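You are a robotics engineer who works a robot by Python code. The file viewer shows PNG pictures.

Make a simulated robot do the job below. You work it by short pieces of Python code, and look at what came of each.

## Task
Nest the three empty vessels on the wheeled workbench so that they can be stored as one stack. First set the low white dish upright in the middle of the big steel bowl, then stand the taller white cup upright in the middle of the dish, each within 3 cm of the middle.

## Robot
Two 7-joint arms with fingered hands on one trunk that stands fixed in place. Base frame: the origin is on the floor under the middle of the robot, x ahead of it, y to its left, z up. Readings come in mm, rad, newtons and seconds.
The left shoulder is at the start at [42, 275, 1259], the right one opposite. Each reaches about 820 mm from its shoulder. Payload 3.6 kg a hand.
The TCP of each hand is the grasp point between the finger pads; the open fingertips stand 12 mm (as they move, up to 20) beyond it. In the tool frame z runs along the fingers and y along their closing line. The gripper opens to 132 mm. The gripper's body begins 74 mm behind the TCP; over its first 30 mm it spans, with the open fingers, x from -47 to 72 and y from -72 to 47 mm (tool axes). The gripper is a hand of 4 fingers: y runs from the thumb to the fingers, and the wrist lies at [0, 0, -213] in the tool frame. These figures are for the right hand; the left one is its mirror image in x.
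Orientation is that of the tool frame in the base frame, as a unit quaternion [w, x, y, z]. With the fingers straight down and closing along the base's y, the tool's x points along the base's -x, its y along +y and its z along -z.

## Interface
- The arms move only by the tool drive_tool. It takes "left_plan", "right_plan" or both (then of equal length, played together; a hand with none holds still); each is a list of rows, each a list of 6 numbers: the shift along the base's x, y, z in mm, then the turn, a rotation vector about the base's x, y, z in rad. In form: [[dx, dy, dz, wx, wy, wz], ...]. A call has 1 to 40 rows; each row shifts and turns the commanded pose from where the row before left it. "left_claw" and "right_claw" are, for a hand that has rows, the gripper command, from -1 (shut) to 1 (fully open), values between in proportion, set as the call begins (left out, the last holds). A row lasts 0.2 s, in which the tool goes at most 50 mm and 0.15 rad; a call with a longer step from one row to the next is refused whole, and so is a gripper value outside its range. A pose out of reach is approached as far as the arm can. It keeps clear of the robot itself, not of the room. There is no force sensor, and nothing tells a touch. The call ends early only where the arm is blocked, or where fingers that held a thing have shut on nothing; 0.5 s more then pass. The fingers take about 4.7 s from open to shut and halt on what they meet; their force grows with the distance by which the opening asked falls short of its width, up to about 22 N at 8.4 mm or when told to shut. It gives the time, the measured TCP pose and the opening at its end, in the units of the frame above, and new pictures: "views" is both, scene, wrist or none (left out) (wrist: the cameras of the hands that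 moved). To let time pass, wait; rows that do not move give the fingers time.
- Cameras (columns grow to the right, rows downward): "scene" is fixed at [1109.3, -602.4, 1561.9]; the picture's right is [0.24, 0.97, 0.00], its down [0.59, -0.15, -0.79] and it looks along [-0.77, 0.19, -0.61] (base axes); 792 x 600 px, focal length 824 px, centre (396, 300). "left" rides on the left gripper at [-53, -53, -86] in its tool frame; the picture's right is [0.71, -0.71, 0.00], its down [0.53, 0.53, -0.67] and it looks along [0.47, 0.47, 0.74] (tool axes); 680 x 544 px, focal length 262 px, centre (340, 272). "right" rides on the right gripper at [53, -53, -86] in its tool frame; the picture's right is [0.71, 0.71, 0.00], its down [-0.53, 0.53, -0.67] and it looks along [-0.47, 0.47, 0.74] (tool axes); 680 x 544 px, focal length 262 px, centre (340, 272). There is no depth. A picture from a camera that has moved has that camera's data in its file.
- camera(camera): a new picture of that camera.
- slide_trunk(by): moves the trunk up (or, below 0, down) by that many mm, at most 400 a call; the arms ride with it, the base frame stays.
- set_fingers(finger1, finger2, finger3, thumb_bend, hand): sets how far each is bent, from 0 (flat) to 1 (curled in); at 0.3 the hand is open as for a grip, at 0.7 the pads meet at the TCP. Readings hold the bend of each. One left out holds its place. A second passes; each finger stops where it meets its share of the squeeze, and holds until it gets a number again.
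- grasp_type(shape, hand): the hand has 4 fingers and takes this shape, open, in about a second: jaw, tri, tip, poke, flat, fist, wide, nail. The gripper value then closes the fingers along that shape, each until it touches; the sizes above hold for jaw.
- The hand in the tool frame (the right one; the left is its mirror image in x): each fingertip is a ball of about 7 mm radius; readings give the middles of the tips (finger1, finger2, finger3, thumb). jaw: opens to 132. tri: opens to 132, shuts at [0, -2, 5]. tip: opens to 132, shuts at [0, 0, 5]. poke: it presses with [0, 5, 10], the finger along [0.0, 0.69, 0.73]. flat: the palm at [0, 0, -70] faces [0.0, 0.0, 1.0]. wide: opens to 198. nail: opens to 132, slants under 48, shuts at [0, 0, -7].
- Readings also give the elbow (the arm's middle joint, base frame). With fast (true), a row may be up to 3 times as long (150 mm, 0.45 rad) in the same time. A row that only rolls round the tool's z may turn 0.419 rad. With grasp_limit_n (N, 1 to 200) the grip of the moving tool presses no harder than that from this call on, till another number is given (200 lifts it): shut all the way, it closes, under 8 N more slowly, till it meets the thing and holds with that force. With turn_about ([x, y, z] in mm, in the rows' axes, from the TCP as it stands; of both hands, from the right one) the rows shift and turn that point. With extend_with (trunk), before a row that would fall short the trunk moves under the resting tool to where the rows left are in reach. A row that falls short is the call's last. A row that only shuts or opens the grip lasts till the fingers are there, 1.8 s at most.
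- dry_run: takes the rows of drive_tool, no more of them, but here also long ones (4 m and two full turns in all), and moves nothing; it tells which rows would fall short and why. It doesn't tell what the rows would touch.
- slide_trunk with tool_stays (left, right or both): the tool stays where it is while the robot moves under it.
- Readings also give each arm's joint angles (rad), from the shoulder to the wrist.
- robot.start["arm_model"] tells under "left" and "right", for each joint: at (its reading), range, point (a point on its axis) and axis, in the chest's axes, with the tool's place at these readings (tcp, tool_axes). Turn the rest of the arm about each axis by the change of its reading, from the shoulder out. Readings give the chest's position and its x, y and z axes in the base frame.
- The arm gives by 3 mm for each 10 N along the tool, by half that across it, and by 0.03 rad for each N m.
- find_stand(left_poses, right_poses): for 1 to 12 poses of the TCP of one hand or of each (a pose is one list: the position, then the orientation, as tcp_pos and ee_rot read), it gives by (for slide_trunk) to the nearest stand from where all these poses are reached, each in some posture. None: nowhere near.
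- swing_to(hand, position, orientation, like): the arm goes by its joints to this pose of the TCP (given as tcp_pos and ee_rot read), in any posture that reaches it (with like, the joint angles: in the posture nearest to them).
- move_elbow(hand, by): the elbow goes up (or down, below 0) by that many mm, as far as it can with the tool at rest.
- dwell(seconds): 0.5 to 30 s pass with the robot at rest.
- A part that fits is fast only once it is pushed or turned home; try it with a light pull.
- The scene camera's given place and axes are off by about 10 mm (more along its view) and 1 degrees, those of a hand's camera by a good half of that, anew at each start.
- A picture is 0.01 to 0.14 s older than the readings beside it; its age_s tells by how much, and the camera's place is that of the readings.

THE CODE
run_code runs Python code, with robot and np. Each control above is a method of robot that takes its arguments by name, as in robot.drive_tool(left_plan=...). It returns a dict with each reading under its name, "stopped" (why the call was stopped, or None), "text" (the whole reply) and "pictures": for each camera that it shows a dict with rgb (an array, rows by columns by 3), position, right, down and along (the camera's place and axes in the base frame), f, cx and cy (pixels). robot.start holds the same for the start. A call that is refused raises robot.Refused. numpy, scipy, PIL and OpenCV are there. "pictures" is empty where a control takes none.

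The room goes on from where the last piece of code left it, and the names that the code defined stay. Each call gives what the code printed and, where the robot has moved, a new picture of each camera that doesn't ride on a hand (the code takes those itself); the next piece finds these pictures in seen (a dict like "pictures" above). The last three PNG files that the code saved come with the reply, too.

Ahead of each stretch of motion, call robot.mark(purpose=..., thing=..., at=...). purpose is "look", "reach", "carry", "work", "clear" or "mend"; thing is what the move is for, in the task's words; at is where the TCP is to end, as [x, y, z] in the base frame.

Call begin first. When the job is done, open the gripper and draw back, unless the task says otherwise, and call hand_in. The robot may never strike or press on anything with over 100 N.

Request:
begin()

```text
The code runs in /workdir/runs/start0.
time: 0.0
left_tcp_pos: [351.5, -47.7, 1128.9]
left_ee_rot: [-0.001, 0.0, 1.0, 0.0]
left_grip_width: 132.1
left_shape: jaw
left_bend: [0.3, 0.3, 0.3, 0.3]
left_fingertips: [[-73.4, 0.1, 4.5], [-0.3, 72.4, 5.6], [72.3, 0.1, 6.1], [0.5, -73.3, 4.6]]
left_joint angles: [1.792, 0.353, -1.227, 1.625, -1.349, 1.606, 0.08]
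left_elbow: [346.9, 239.4, 1326.4]
right_tcp_pos: [380.8, -464.8, 1182.1]
right_ee_rot: [0.001, 0.001, 1.0, 0.0]
right_grip_width: 131.9
right_shape: jaw
right_bend: [0.3, 0.3, 0.3, 0.3]
right_fingertips: [[71.8, -0.1, 5.4], [0.5, 72.0, 4.6], [-72.0, 0.3, 3.7], [0.3, -73.1, 5.1]]
right_joint angles: [-0.431, 2.293, 0.428, 1.705, -0.909, 1.395, 1.831]
right_elbow: [95.3, -517.2, 1428.5]
trunk travel left (down, up): [-511.0, 164.0]
chest position: [1.4, 0.2, 1234.1]
chest axes: [[1.0, -0.0002, -0.0091], [0.0002, 1.0, 0.0001], [0.0091, -0.0001, 1.0]]
at 0 s; pictures: scene
```

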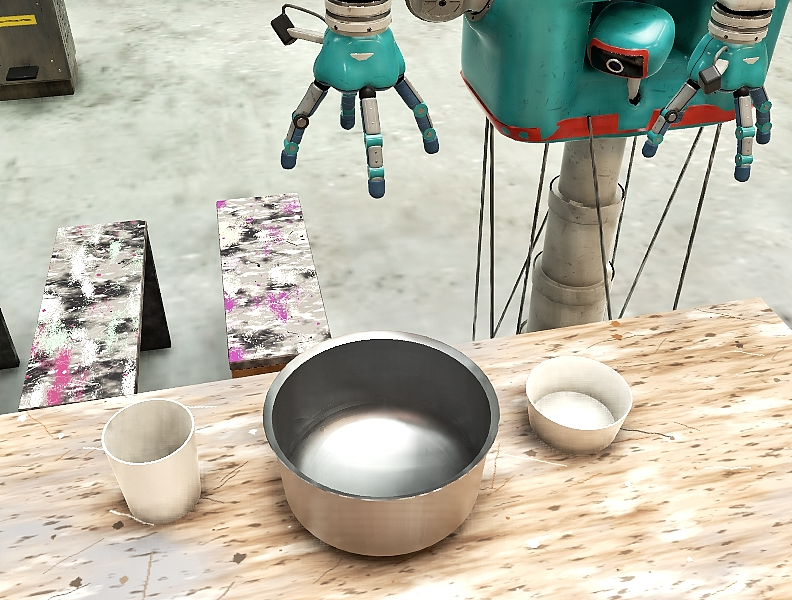

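```python
from PIL import Image
import json
print(robot.start.keys())
P={}
for c in ['scene','left','right']:
    r=robot.camera(camera=c)
    p=r['pictures'][c]; P[c]=p
    print(c,{k:v for k,v in p.items() if k!='rgb'})
    im=Image.fromarray(p['rgb']); im=im.resize((im.width*2,im.height*2),Image.LANCZOS); im.save(f'{c}0.png')
print(robot.start['arm_model'])
```

```text
dict_keys(['stopped', 'text', 'time', 'left_tcp_pos', 'left_ee_rot', 'left_grip_width', 'left_shape', 'left_bend', 'left_fingertips', 'left_joint angles', 'left_elbow', 'right_tcp_pos', 'right_ee_rot', 'right_grip_width', 'right_shape', 'right_bend', 'right_fingertips', 'right_joint angles', 'right_elbow', 'trunk travel left (down, up)', 'chest position', 'chest axes', 'pictures', 'arm_model'])
scene {'position': array([1109.3, -602.4, 1561.9]), 'right': array([0.2435, 0.9699, 0.    ]), 'down': array([ 0.5917, -0.1485, -0.7924]), 'along': array([-0.7685,  0.1929, -0.6101]), 'f': 824.2, 'cx': 396.0, 'cy': 300.0, 'age_s': 0.044}
left {'position': array([ 404.5, -100.1, 1217. ]), 'right': array([-0.7065, -0.7077, -0.0016]), 'down': array([-0.5263,  0.5238,  0.6698]), 'along': array([-0.4732,  0.474 , -0.7425]), 'f': 261.9, 'cx': 340.0, 'cy': 272.0, 'age_s': 0.029}
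right {'position': array([ 327.8, -517.8, 1268. ]), 'right': array([-0.7051,  0.7092, -0.0012]), 'down': array([0.5264, 0.5244, 0.6692]), 'along': array([ 0.4753,  0.4711, -0.7431]), 'f': 261.9, 'cx': 340.0, 'cy': 272.0, 'age_s': 0.026}
{'left': {'at': [1.79315, 0.35168, -1.22679, 1.62577, -1.34914, 1.60553, 0.08046], 'range': [[-1.15192, 2.96706], [-0.40143, 2.56563], [-2.56563, 2.56563], [0.03491, 2.51327], [-2.86234, 2.86234], [-2.00713, 2.00713], [-3.00197, 3.00197]], 'point': [[19.1, 214.7, 1.5], [38.6, 275.4, 24.9], [129.8, 274.0, 46.1], [341.7, 241.4, 96.9], [362.6, 147.6, 106.8], [346.9, -47.5, 113.5], [347.4, -47.6, 58.5]], 'axis': [[0.0002, -0.9554, -0.2955], [-0.2213, -0.2882, 0.9317], [-0.9739, 0.0157, -0.2264], [0.2254, -0.0516, -0.9729], [0.0804, 0.9962, -0.0342], [0.9967, -0.0801, 0.0091], [-0.0091, 0.0003, 1.0]], 'slides': [False, False, False, False, False, False, False], 'tcp': [348.8, -47.6, -99.4], 'tool_axes': [[-1.0, -0.0002, -0.0091], [-0.0002, 1.0, -0.0003], [0.0091, -0.0003, -1.0]]}, 'right': {'at': [-0.43057, 2.29284, 0.42795, 1.70519, -0.90879, 1.39382, 1.83155], 'range': [[-1.15192, 2.96706], [-0.40143, 2.56563], [-2.56563, 2.56563], [0.03491, 2.51327], [-2.86234, 2.86234], [-2.00713, 2.00713], [-3.00197, 3.00197]], 'point': [[19.1, -214.5, 1.5], [10.7, -282.0, 3.3], [26.6, -353.3, 61.8], [92.6, -515.1, 195.9], [189.2, -513.3, 198.3], [375.9, -463.8, 165.7], [376.4, -463.9, 110.7]], 'axis': [[-0.0002, -0.9553, 0.2956], [-0.909, 0.1234, 0.3981], [0.1705, -0.7615, 0.6254], [-0.0312, 0.6302, 0.7758], [0.9531, 0.2525, -0.1667], [-0.2566, 0.9665, -0.0031], [0.0099, -0.0006, -1.0]], 'slides': [False, False, False, False, False, False, False], 'tcp': [378.0, -463.9, -47.2], 'tool_axes': [[-1.0, 0.0013, -0.0099], [0.0013, 1.0, -0.0006], [0.0099, -0.0006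, -1.0]]}}
at 0 s; pictures: scene0.png, left0.png, right0.png
```

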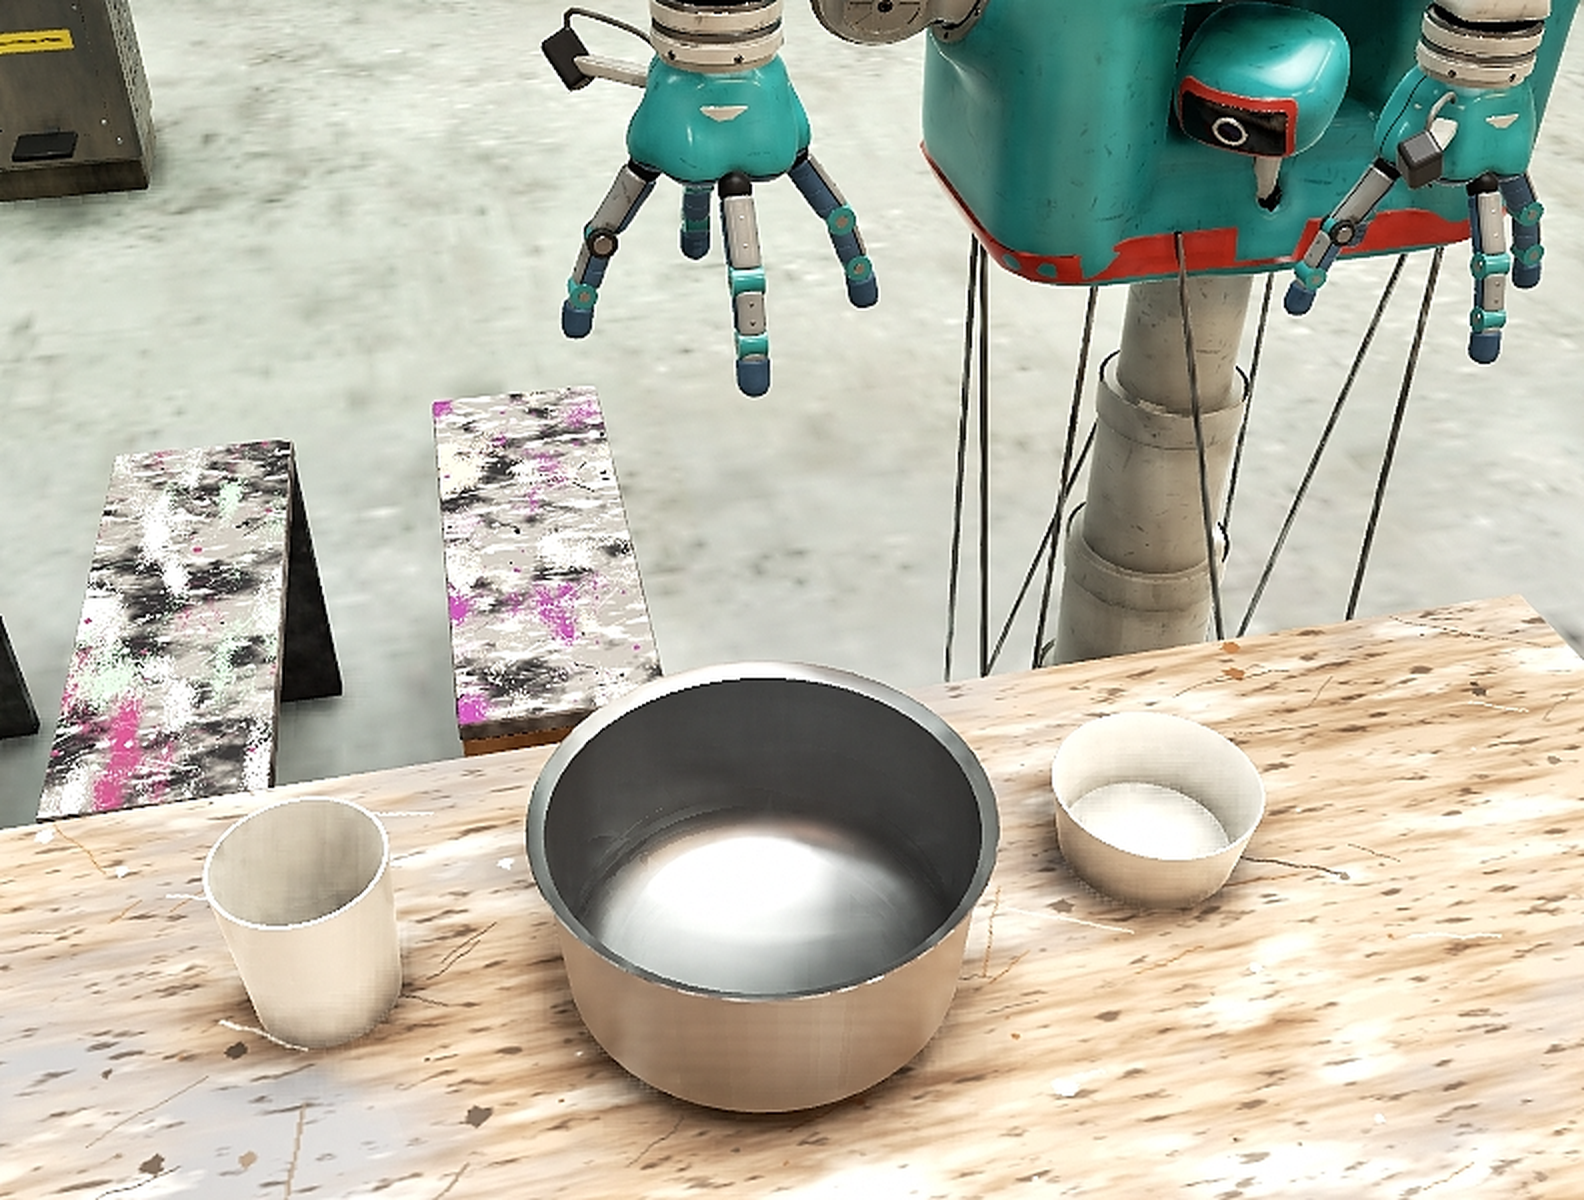

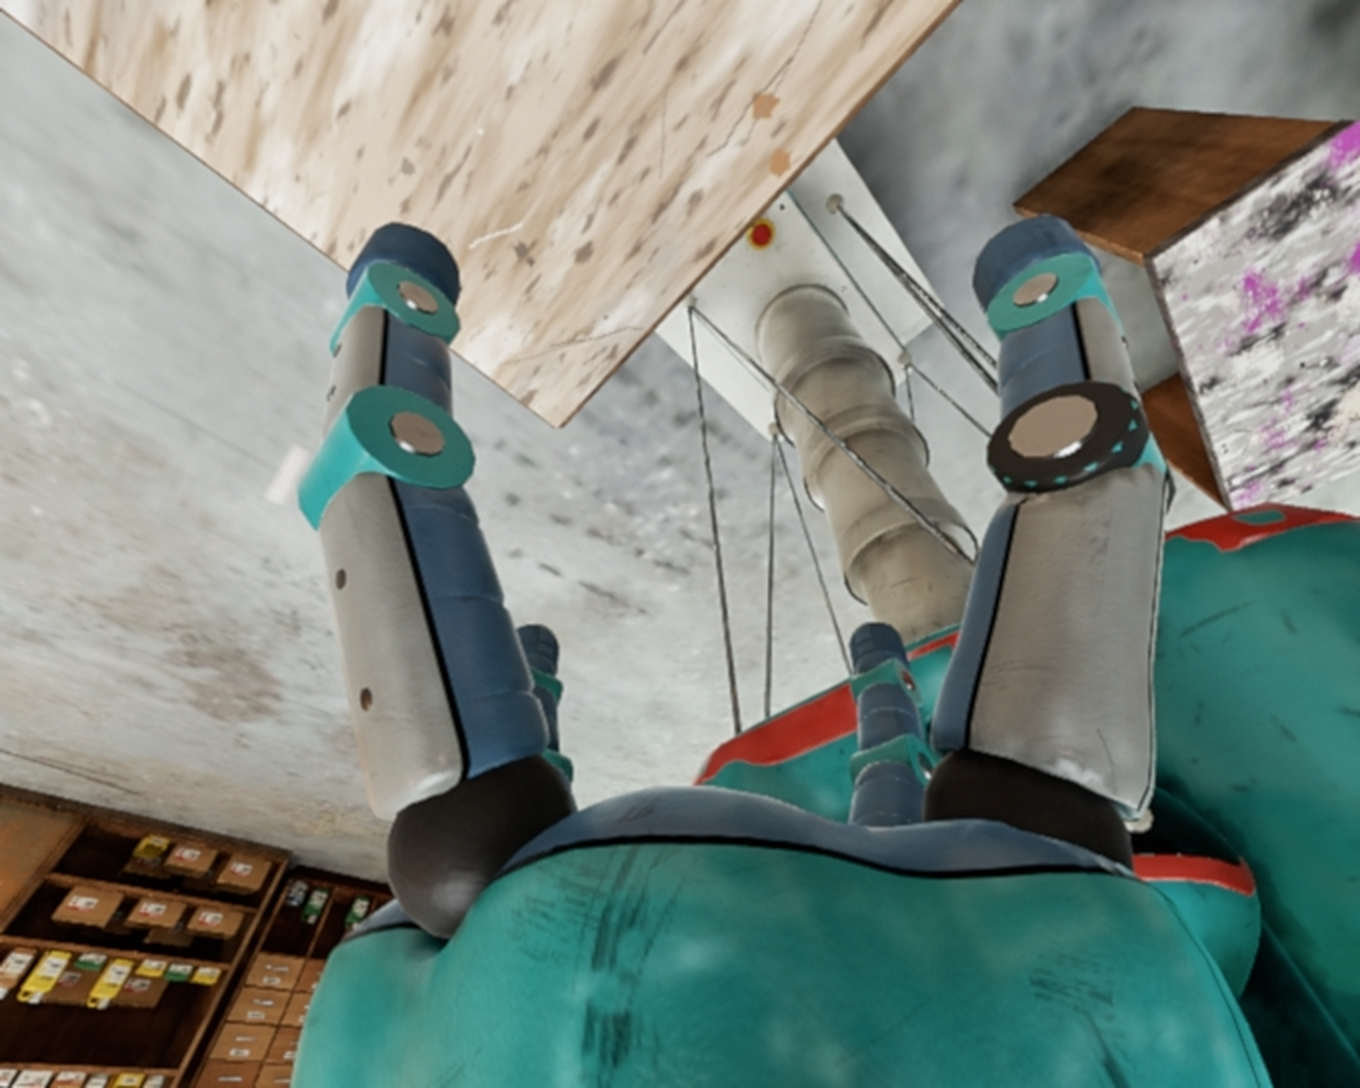

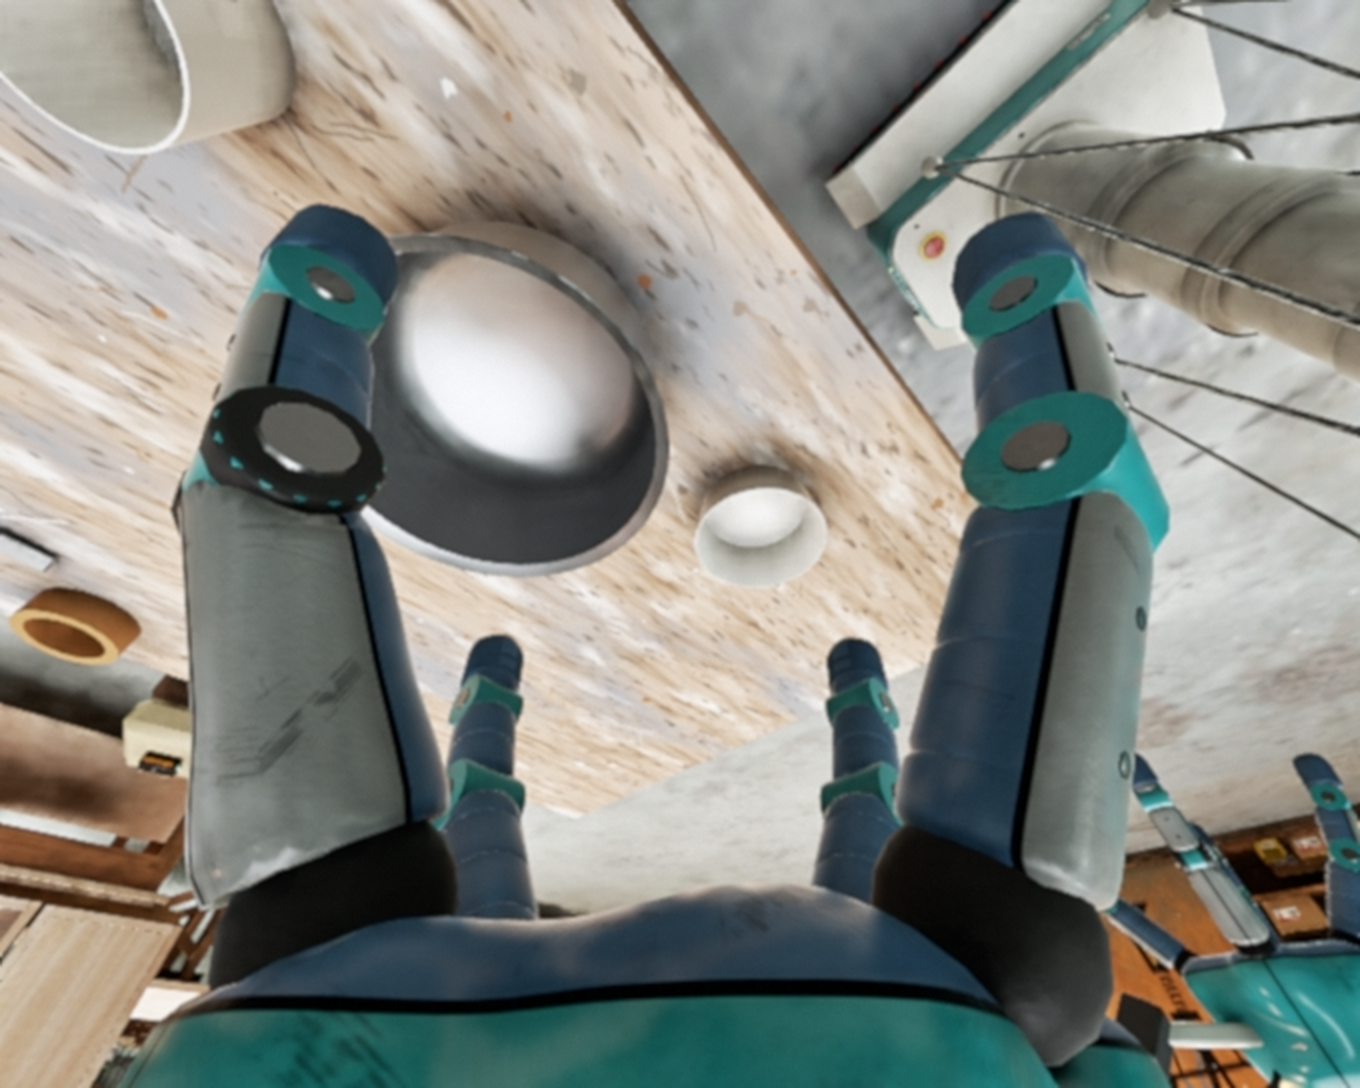

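```python
def ray(p,u,v):
    d=p['along']+p['right']*(u-p['cx'])/p['f']+p['down']*(v-p['cy'])/p['f']
    return np.array(p['position'],float),d/np.linalg.norm(d)
def proj(p,X):
    X=np.atleast_2d(X)-p['position']
    z=X@p['along']
    return np.stack([p['cx']+p['f']*(X@p['right'])/z,p['cy']+p['f']*(X@p['down'])/z],-1)
def tri(obs):
    A=np.zeros((3,3));b=np.zeros(3)
    R=[ray(*o) for o in obs]
    for o,d in R:
        M=np.eye(3)-np.outer(d,d);A+=M;b+=M@o
    X=np.linalg.solve(A,b)
    return X.round(1),[round(np.linalg.norm(np.cross(X-o,d)),1) for o,d in R]
def onz(p,u,v,z):
    o,d=ray(p,u,v);return o+d*(z-o[2])/d[2]
S,L,Rr=P['scene'],P['left'],P['right']
print('corner',tri([(S,761,298),(L,280,214)]))
print('orange',tri([(S,615.5,324),(L,389.5,81),(Rr,469,251)]))
print('white chip',tri([(S,253,431.5),(Rr,224,44)]))
print('dish rim c',tri([(S,579.5,393),(Rr,380.5,268)]))
st=robot.start
from scipy.spatial.transform import Rotation as Rot
def Rq(q): return Rot.from_quat([q[1],q[2],q[3],q[0]])
for h in ['left','right']:
    T=np.array(st[h+'_tcp_pos'])+Rq(st[h+'_ee_rot']).apply(st[h+'_fingertips'])
    print(h,T,proj(S,T)*2,proj(P[h],T)*2)
def crop(p,box,s,name):
    im=Image.fromarray(p['rgb']).crop(box); im=im.resize((im.width*s,im.height*s),Image.BICUBIC); im.save(name)
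crop(S,(500,330,660,480),7,'a.png');crop(S,(80,380,230,540),7,'b.png');crop(Rr,(320,210,440,310),9,'c.png')
```

```text
corner (array([324.6, 127. , 841.1]), [np.float64(7.2), np.float64(7.2)])
orange (array([ 356.6, -115.2,  866.1]), [np.float64(3.2), np.float64(15.7), np.float64(16.7)])
white chip (array([ 428.8, -605.3,  863.6]), [np.float64(3.9), np.float64(3.9)])
dish rim c (array([ 501.6, -236.8,  903.3]), [np.float64(3.1), np.float64(3.1)])
left [[ 424.89085321  -47.6        1124.25320915]
 [ 351.78879941   24.7        1123.2994112 ]
 [ 279.18794461  -47.6        1122.94461206]
 [ 350.99080101 -121.         1124.3010092 ]] [[1472.32739159  342.55336218]
 [1511.62425587  270.90486312]
 [1338.82774913  232.58676577]
 [1285.61242505  296.71664939]] [[ 359.79276061  261.52347248]
 [ 506.39882862  647.45562003]
 [ 855.24483828  647.56689473]
 [1007.94486405  264.97739061]]
right [[ 309.01088718 -464.75641089 1176.55641089]
 [ 380.45320169 -392.7991532  1177.4991532 ]
 [ 452.80771198 -464.64400771 1178.54400771]
 [ 380.36400147 -537.899264   1176.999264  ]] [[676.6066242  245.32990596]
 [842.962974   288.53883688]
 [735.4431515  373.45665681]
 [557.3602951  322.57559005]] [[997.83635402 274.2219327 ]
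 [858.91419445 657.32185568]
 [505.30817144 661.35267082]
 [357.3685498  268.24365575]]
at 0 s; pictures: a.png, b.png, c.png
```

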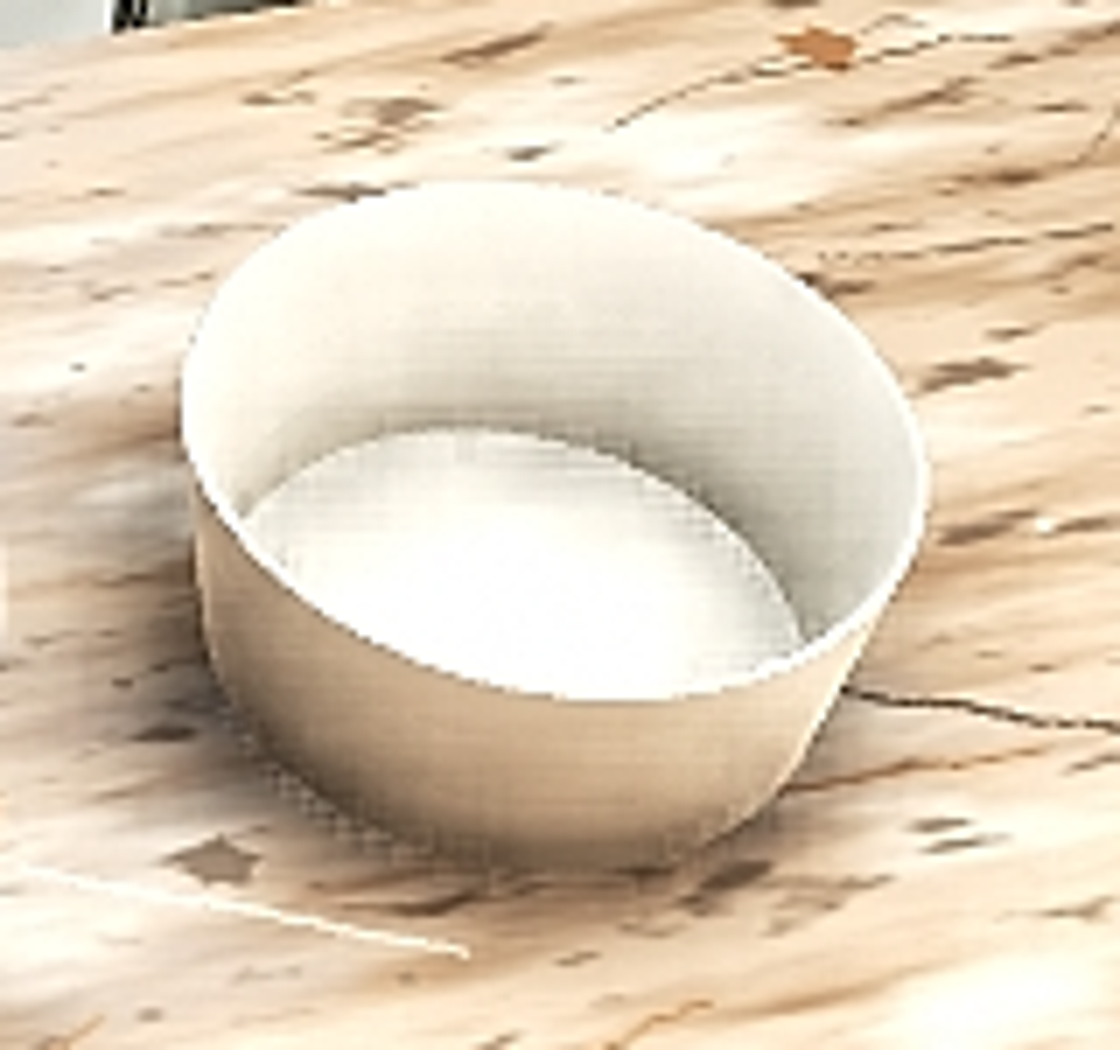

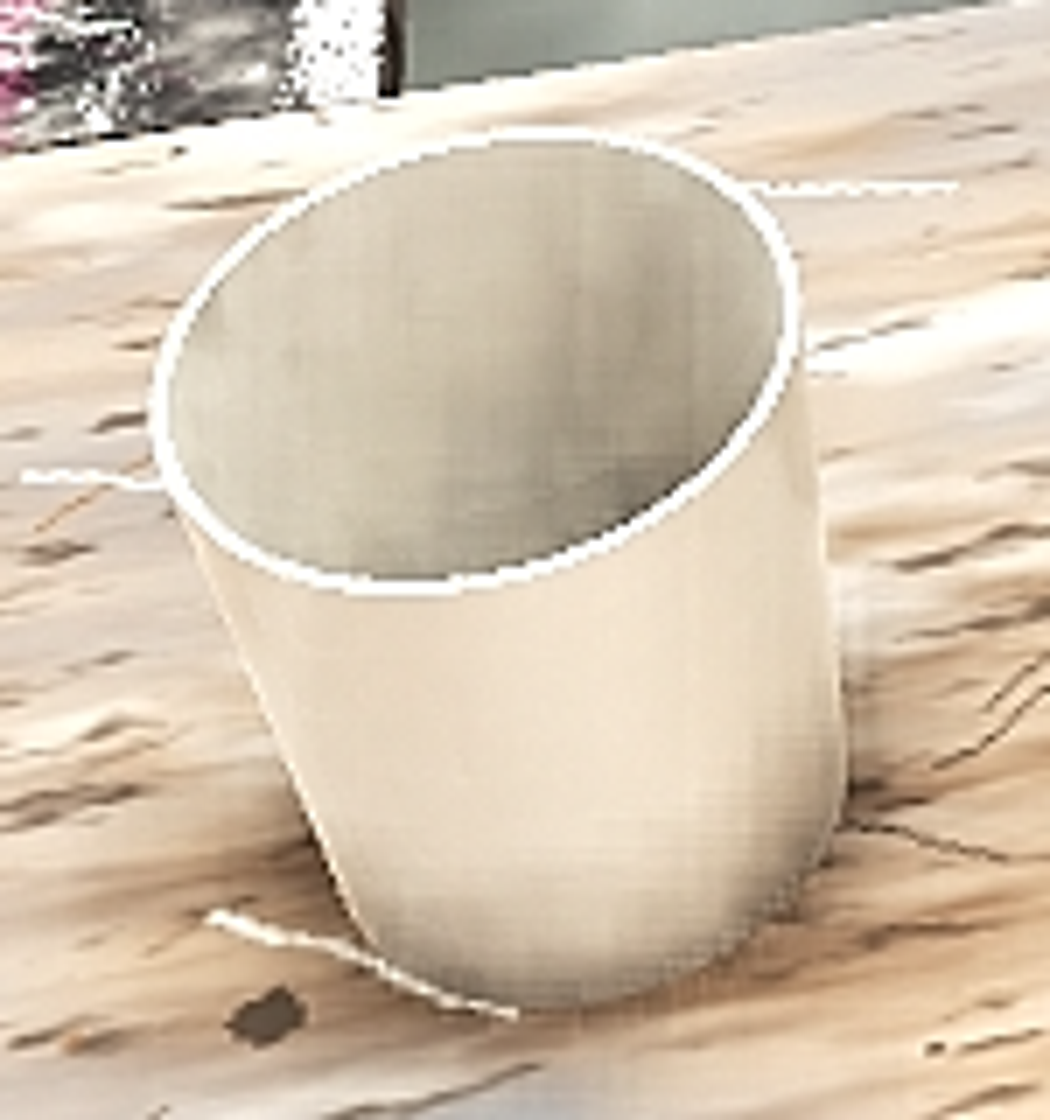

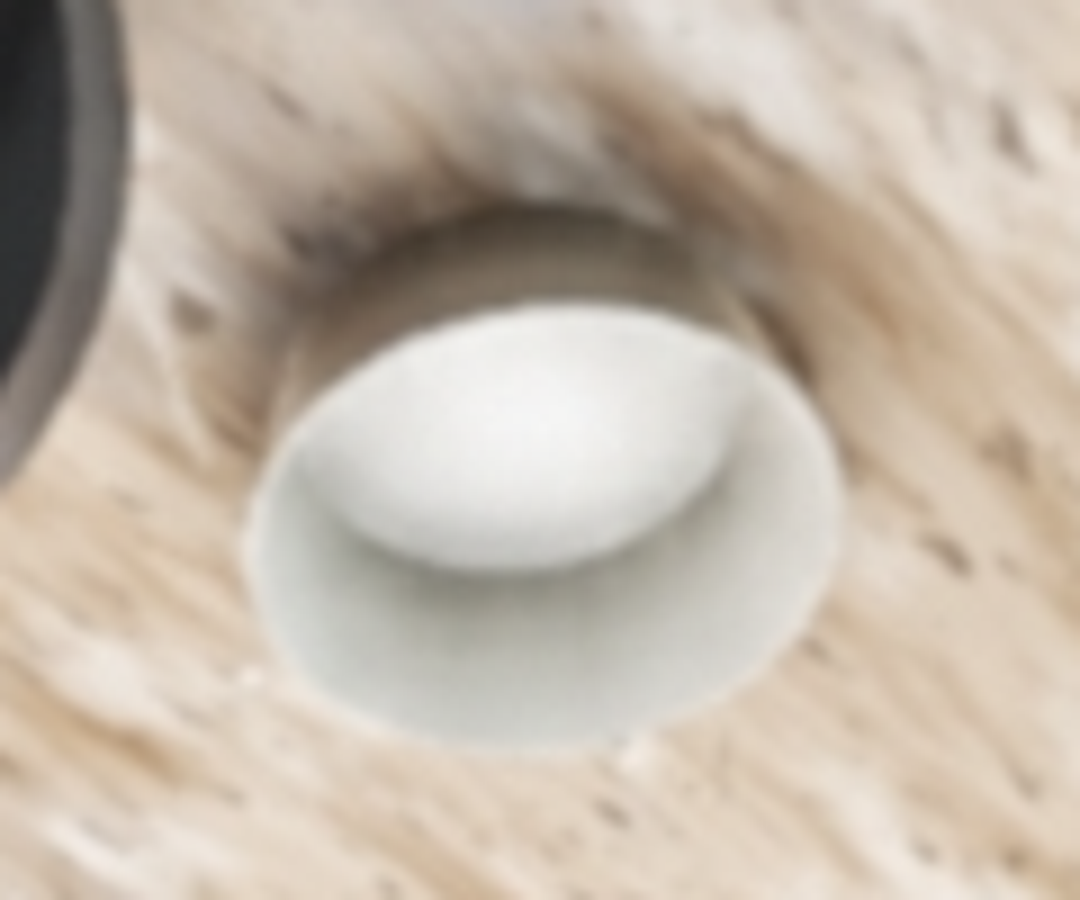

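```python
import cv2
def rect(p,z,x0=280,x1=800,y0=-850,y1=200,s=1.5):
    xs=np.arange(x0,x1,1/s);ys=np.arange(y0,y1,1/s)
    X,Y=np.meshgrid(xs,ys,indexing='ij')
    W=np.stack([X,Y,np.full_like(X,z)],-1).reshape(-1,3)
    uv=proj(p,W).reshape(X.shape+(2,)).astype(np.float32)
    return cv2.remap(p['rgb'],uv[...,0]-.5,uv[...,1]-.5,cv2.INTER_CUBIC)
Image.fromarray(rect(S,855)).save('a.png');Image.fromarray(rect(Rr,855)).save('b.png');Image.fromarray(rect(L,855)).save('c.png')
```

```text
at 0 s; pictures: a.png, b.png, c.png
```

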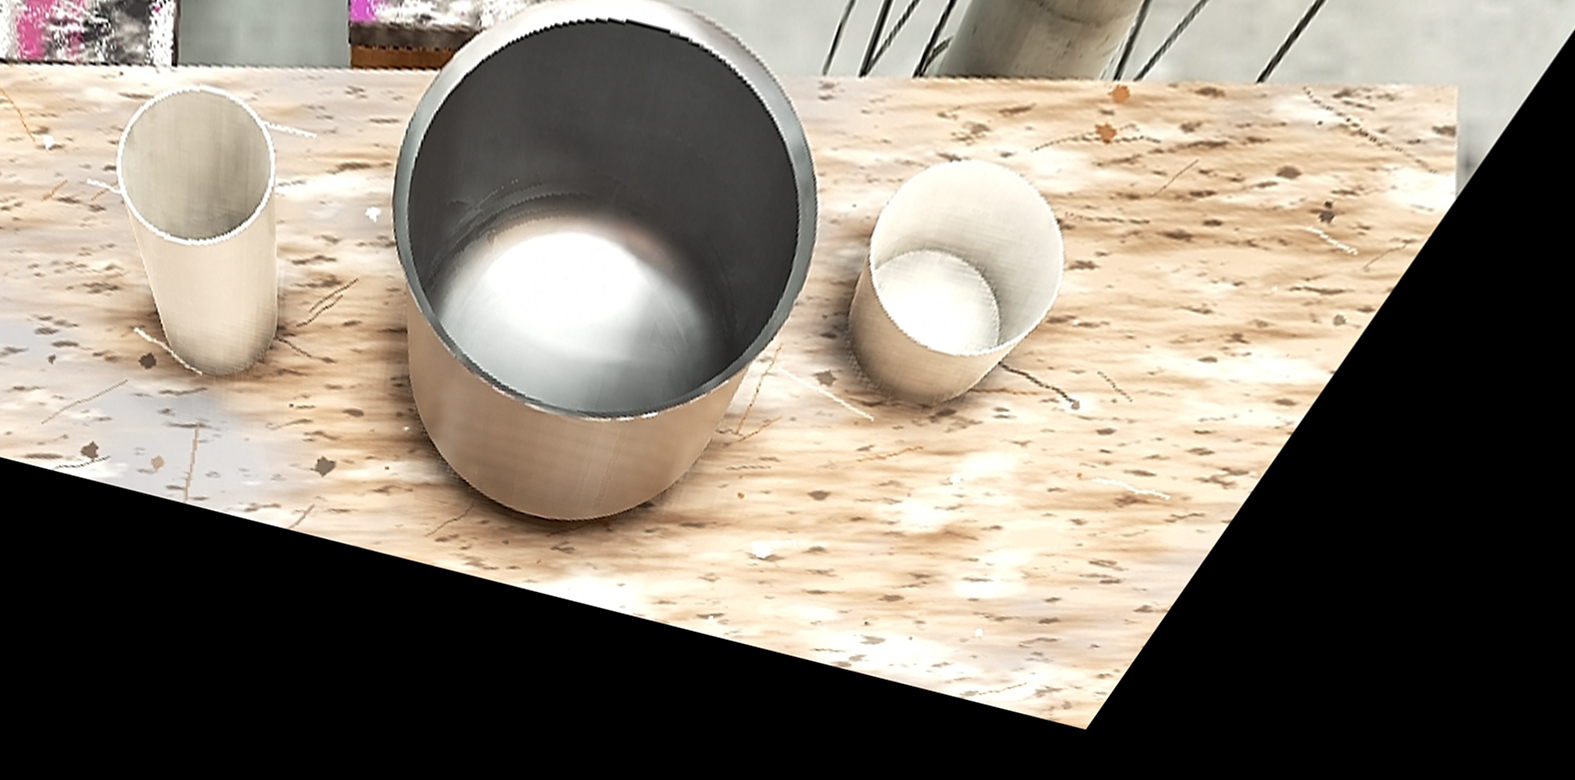

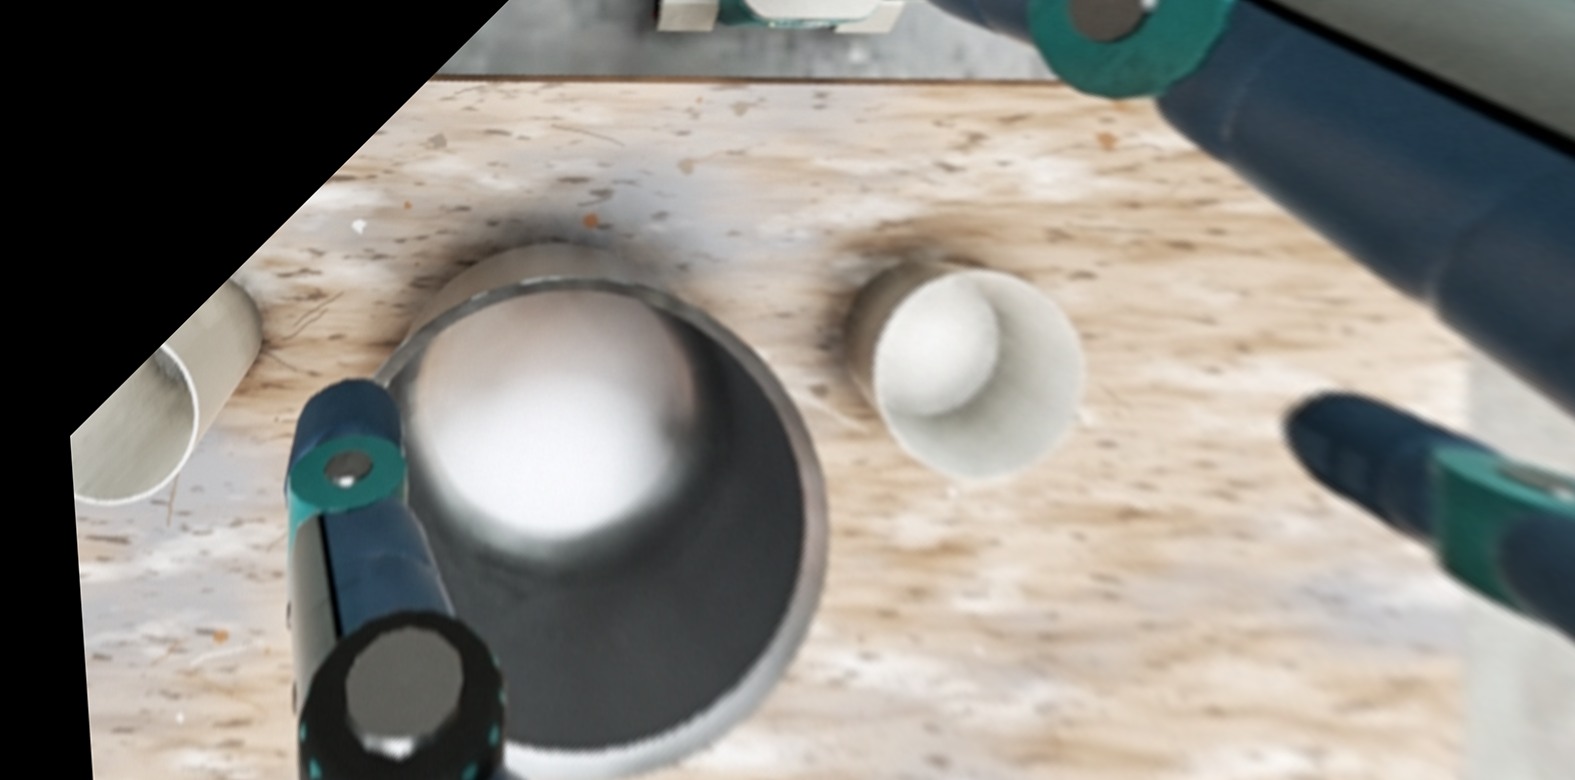

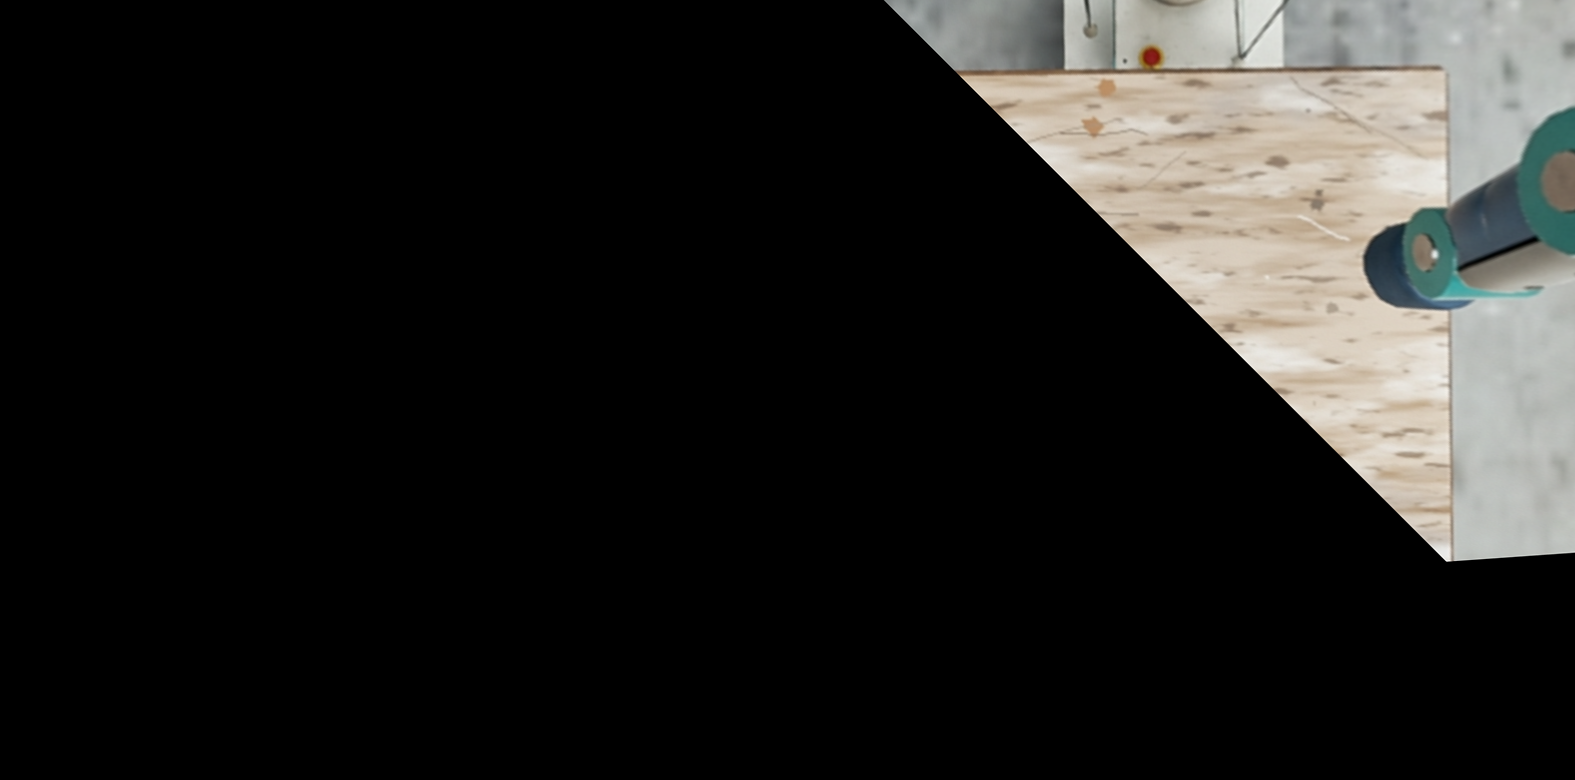

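```python
crop(S,(265,90,455,210),7,'a.png');crop(S,(625,100,792,200),7,'b.png');crop(Rr,(0,0,350,300),4,'c.png')
```

```text
at 0 s; pictures: a.png, b.png, c.png
```

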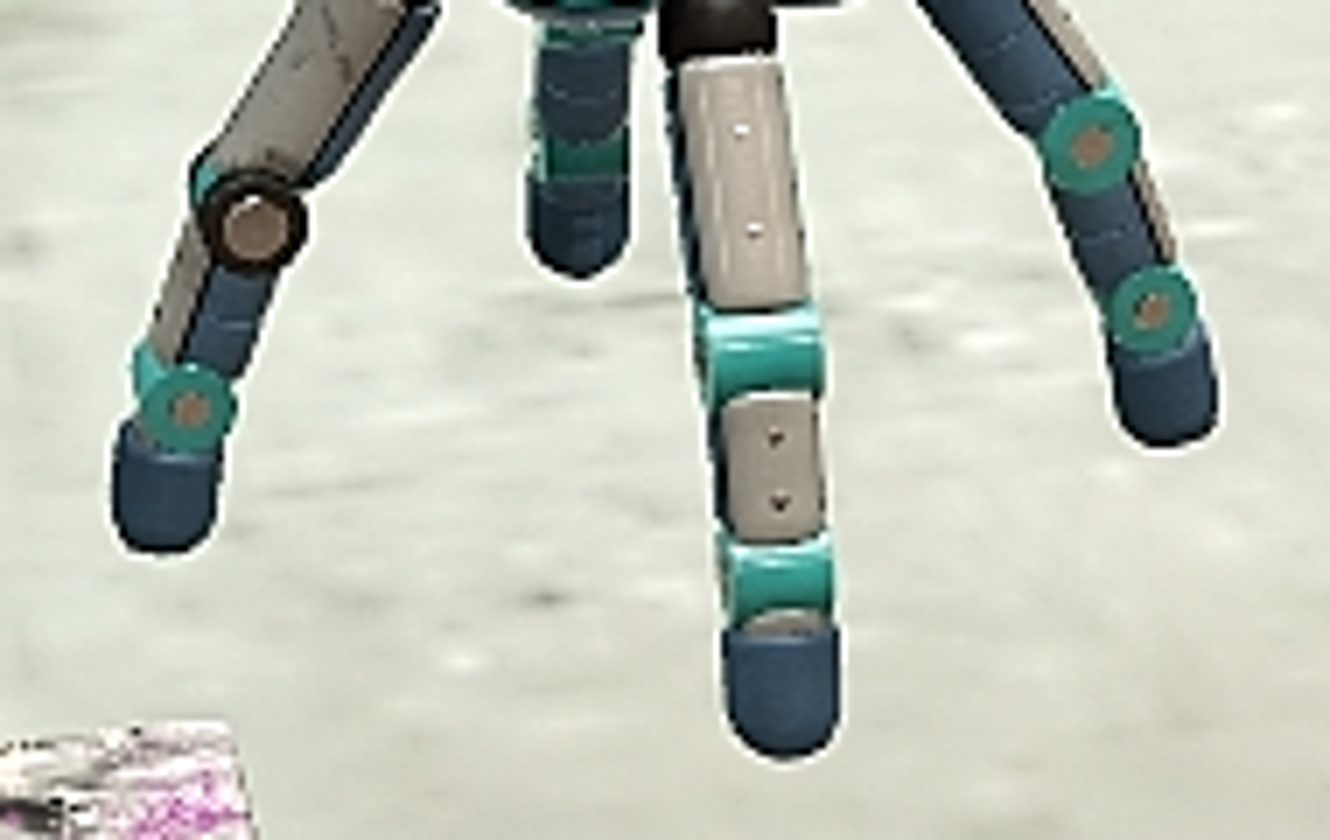

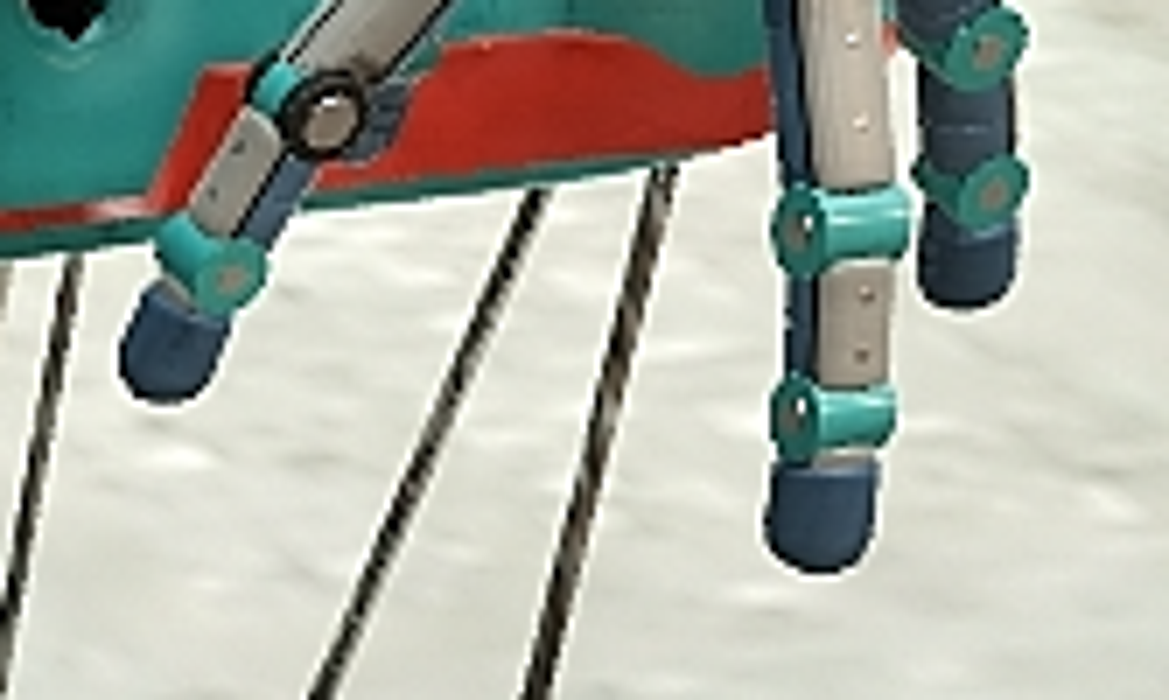

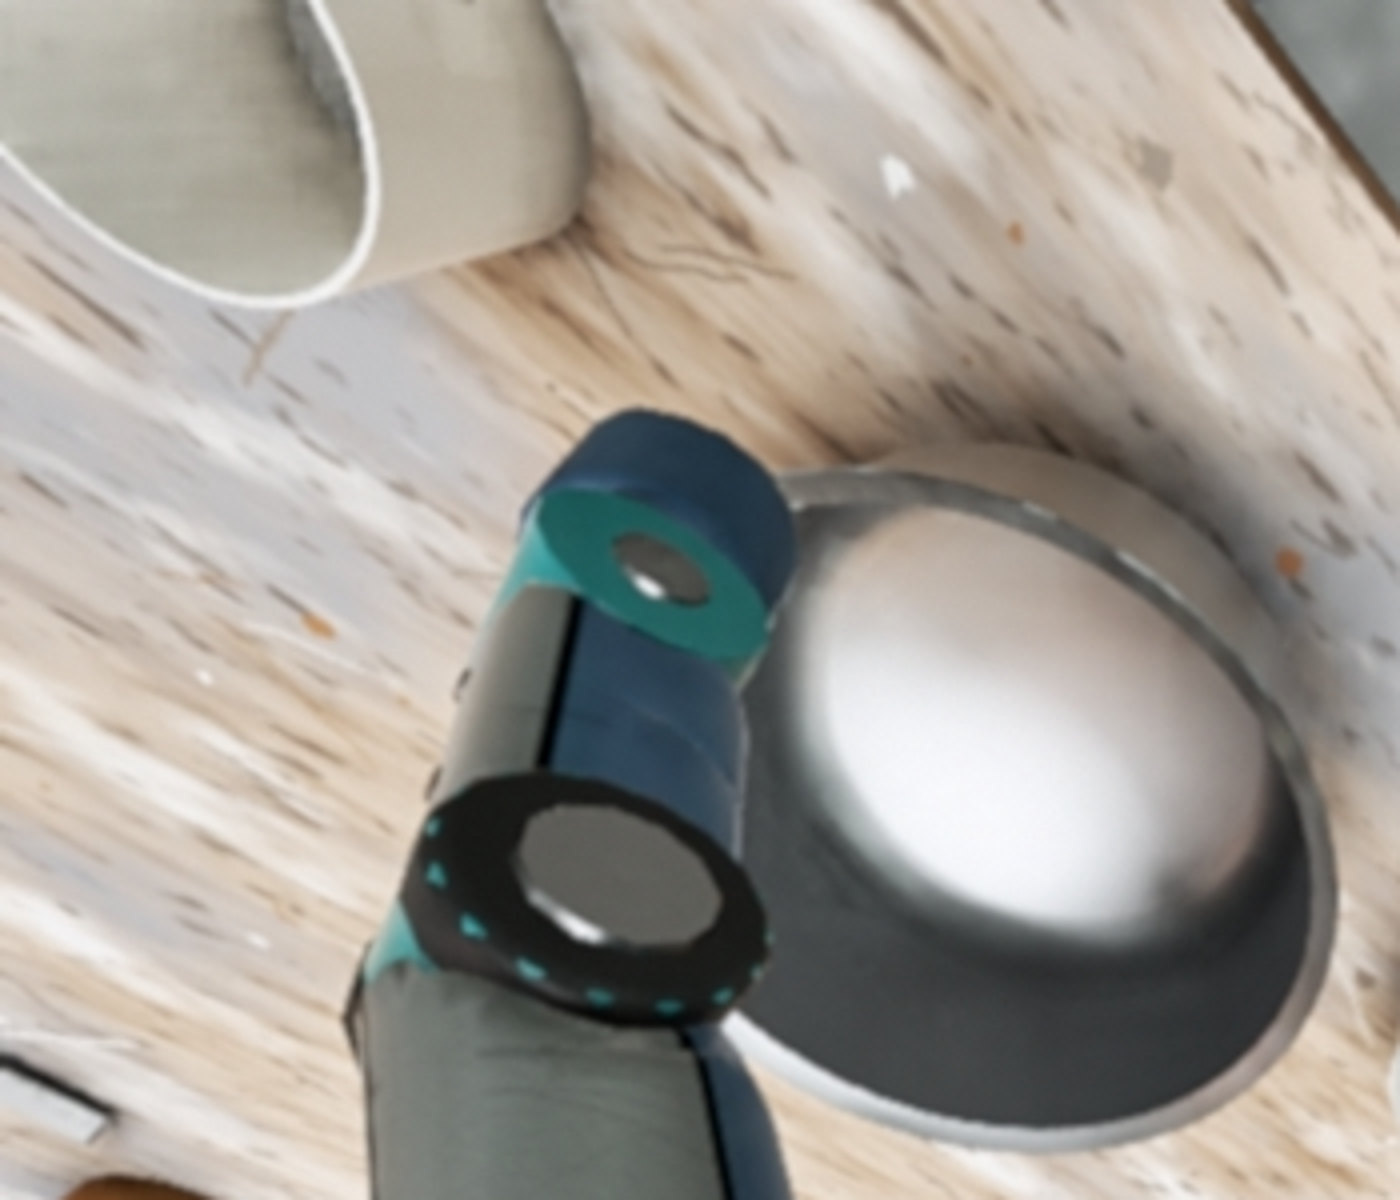

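```python
from scipy.optimize import least_squares
def unrect(p,c,r,z=855): return proj(p,[280+r/1.5,-850+c/1.5,z])[0]
CAM={'S':(S,'scene'),'L':(L,'left'),'R':(Rr,'right')}
feat=[{'S':(374,213),'R':(360,226)},{'S':(1105,132),'R':(1107,141),'L':(1092,126)},{'S':(1121,94),'L':(1107,87)},
{'S':(1289,173),'L':(1277,161)},{'S':(1327,215),'L':(1317,203)},{'S':(1339,320),'L':(1332,308)},{'S':(1458,86),'L':(1446,72)},
{'S':(956,480),'R':(952,492)},{'S':(357,280),'R':(342,294)},{'S':(1076,405),'R':(1080,418)}]
feat=[{k:unrect(CAM[k][0],*v) for k,v in f.items()} for f in feat]
def cz(pts,x0,y0,s): return np.array(pts,float)/s+[x0,y0]
feat.append({'S':cz([215,860],500,330,7),'R':cz([192,312],320,210,9)})
def tips(r,h): return np.array(r[h+'_tcp_pos'])+Rq(r[h+'_ee_rot']).apply(r[h+'_fingertips'])
TR,TL=tips(st,'right'),tips(st,'left')
known=[('S',TR,cz([(580,228),(1166,397),(783,702),(163,502)],265,90,7),1.),
('S',TL[[0,1,3]],cz([(820,523),(966,262),(168,355)],625,100,7),1.),
('R',TR[[1,2]],np.array([(855,664),(496,662)])/2,3.),('L',TL[[1,2]],np.array([(532,650),(877,650)])/2,3.)]
circ={'dish':[('S',cz([(182,400),(215,300),(290,225),(400,186),(500,182),(620,198),(740,245),(850,330),(915,425),(930,490),(905,570),(830,650),(740,688),(620,702),(500,688),(380,645),(270,570),(205,490)],500,330,7)),
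 ('R',cz([(243,550),(270,465),(340,380),(450,320),(570,300),(690,320),(790,385),(843,500),(815,610),(730,690),(520,755),(400,738),(300,675)],320,210,9))],
'cup':[('S',cz([(150,410),(180,315),(260,220),(380,155),(540,126),(660,142),(750,190),(803,300),(780,400),(700,495),(570,568),(410,596),(280,575),(190,515)],80,380,7)),
 ('R',cz([(0,160),(90,237),(180,290),(265,308),(335,292),(372,240),(381,180),(367,95),(326,0)],0,0,4))],
'bowl':[('S',cz([(526,835),(545,770),(600,708),(680,672),(760,661),(850,673),(930,712),(985,775),(1000,830),(980,895),(925,955),(850,990),(765,1002),(680,990),(600,953),(545,895)],0,0,2)),
 ('R',cz([(800,470),(900,470),(1040,503),(1140,558),(1260,683),(1320,800),(1338,900),(1315,1010),(1240,1100),(1140,1145),(1040,1153),(900,1130),(780,1075)],0,0,4))]}
def adj(p,d):
    B=np.stack([p['right'],p['down'],p['along']],1)
    B2=B@Rot.from_rotvec(d[3:]).as_matrix()
    q=dict(p);q['position']=p['position']+B@d[:3];q['right'],q['down'],q['along']=B2.T
    return q
def cres(p,uv,c):
    t=np.linspace(0,2*np.pi,721)
    W=np.stack([c[0]+c[3]*np.cos(t),c[1]+c[3]*np.sin(t),np.full_like(t,c[2])],-1)
    U=proj(p,W);out=[]
    for u in uv:
        i=np.argmin(((U[:-1]-u)**2).sum(1));e=U[i+1]-U[i];e/=np.linalg.norm(e)
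        out.append(e[0]*(u-U[i])[1]-e[1]*(u-U[i])[0])
    return np.array(out)
cinit={'dish':[502,-237,905,60],'cup':[500,-710,970,43],'bowl':[530,-470,970,118]}
def solve():
    names=list(circ)
    def unpack(x):
        D={'scene':x[0:6],'left':x[6:12],'right':x[12:18]}
        C={k:adj(p,D[n]) for k,(p,n) in CAM.items()}
        return D,C,x[18],{n:x[19+4*i:23+4*i] for i,n in enumerate(names)},x[19+4*len(names):].reshape(-1,2)
    def res(x):
        D,C,z,cc,F=unpack(x)
        r=[D['scene']/[7,7,12,.012,.012,.012],D['left']/[4,4,6,.007,.007,.007],D['right']/[4,4,6,.007,.007,.007]]
        for f,xy in zip(feat,F):
            for k,uv in f.items(): r.append((proj(C[k],[*xy,z])[0]-uv)/0.8)
        for k,W,uv,s in known: r.append((proj(C[k],W)-uv).ravel()/s)
        for n in names:
            for k,uv in circ[n]: r.append(cres(C[k],uv,cc[n])/1.0)
        return np.concatenate(r)
    F0=[onz(CAM[list(f)[0]][0],*list(f.values())[0],855)[:2] for f in feat]
    x0=np.r_[np.zeros(18),855,np.ravel([cinit[n] for n in names]),np.ravel(F0)]
    s=least_squares(res,x0,x_scale='jac',loss='soft_l1')
    D,C,z,cc,F=unpack(s.x)
    sd=np.sqrt(np.diag(np.linalg.inv(s.jac.T@s.jac)))
    print('rms',np.sqrt(np.mean(s.fun**2)),'max',abs(s.fun).max());print(D);print('z',z,sd[18])
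    for i,n in enumerate(names):print(n,cc[n],sd[19+4*i:23+4*i])
    return D,C,z,cc,s
np.set_printoptions(precision=3,suppress=True,linewidth=150)
D,C,zt,cc,s=solve()
print(s.fun.round(1))
```

```text
rms 0.47829762252713515 max 1.8554332857975169
{'scene': array([-7.2  , -8.247, -6.58 , -0.009, -0.001, -0.009]), 'left': array([-5.469, -0.947, -3.223,  0.002, -0.005,  0.005]), 'right': array([ 1.536,  0.353,  2.336,  0.007,  0.002, -0.003])}
z 858.258183536832 2.1837652514451413
dish [ 499.387 -240.53   908.1     60.227] [1.456 1.325 1.978 0.374]
cup [ 497.366 -710.912  958.765   45.584] [1.999 1.441 1.649 0.363]
bowl [ 537.91  -480.635  978.591  117.235] [1.488 0.85  1.562 0.551]
[-1.  -1.2 -0.5 -0.8 -0.1 -0.7 -1.4 -0.2 -0.5  0.3 -0.8  0.8  0.4  0.1  0.4  1.   0.3 -0.4  0.4  0.  -0.2 -0.2  0.7  0.2 -0.6 -0.6  0.4  0.2  0.3
 -0.   0.3 -0.1 -0.3 -0.3 -0.4 -0.  -0.1 -0.2 -0.1 -0.   0.1 -0.1  0.1 -0.1 -0.2 -0.1 -0.2  0.  -0.2  0.   0.2  0.7  0.   0.3  0.2 -0.2  0.2 -0.1
 -0.2 -0.6 -0.1  0.1  0.1  0.1 -0.4  0.6 -1.2 -0.9  0.3 -1.9  0.3  0.1  0.4  0.1 -0.7  1.3  0.7  0.1  0.  -0.3 -0.1  0.5 -0.   0.  -0.5 -0.2 -0.3
 -0.6  0.4  0.6  0.1  0.1 -0.1 -0.6 -0.1  0.4 -0.2  0.2  0.2  0.  -0.1 -0.2 -0.3 -0.   0.3 -0.1  0.2  0.5  0.5  0.3 -0.3 -0.3  0.1 -0.2  0.1  0.2
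 -0.1 -0.1 -0.3  0.3  0.1 -0.3 -0.4 -0.2 -0.3 -0.1  0.1  0.1 -0.2 -0.2 -0.3  0.6  0.4  0.6 -0.3 -0.2 -0.4  0.2  0.7  0.7  0.9 -0.4  0.5  0.2  0.
 -0.2 -0.7 -0.4  0.7 -0.3  0.4  0.4  0.2 -0.5 -0.8 -0.4 -0.1 -0.   1.1  1.  -0.9 -1.1 -0.6  0.3  0.9  0.8 -0.2 -0.2 -0.3]
at 0 s; pictures: none, as the robot has not moved
```

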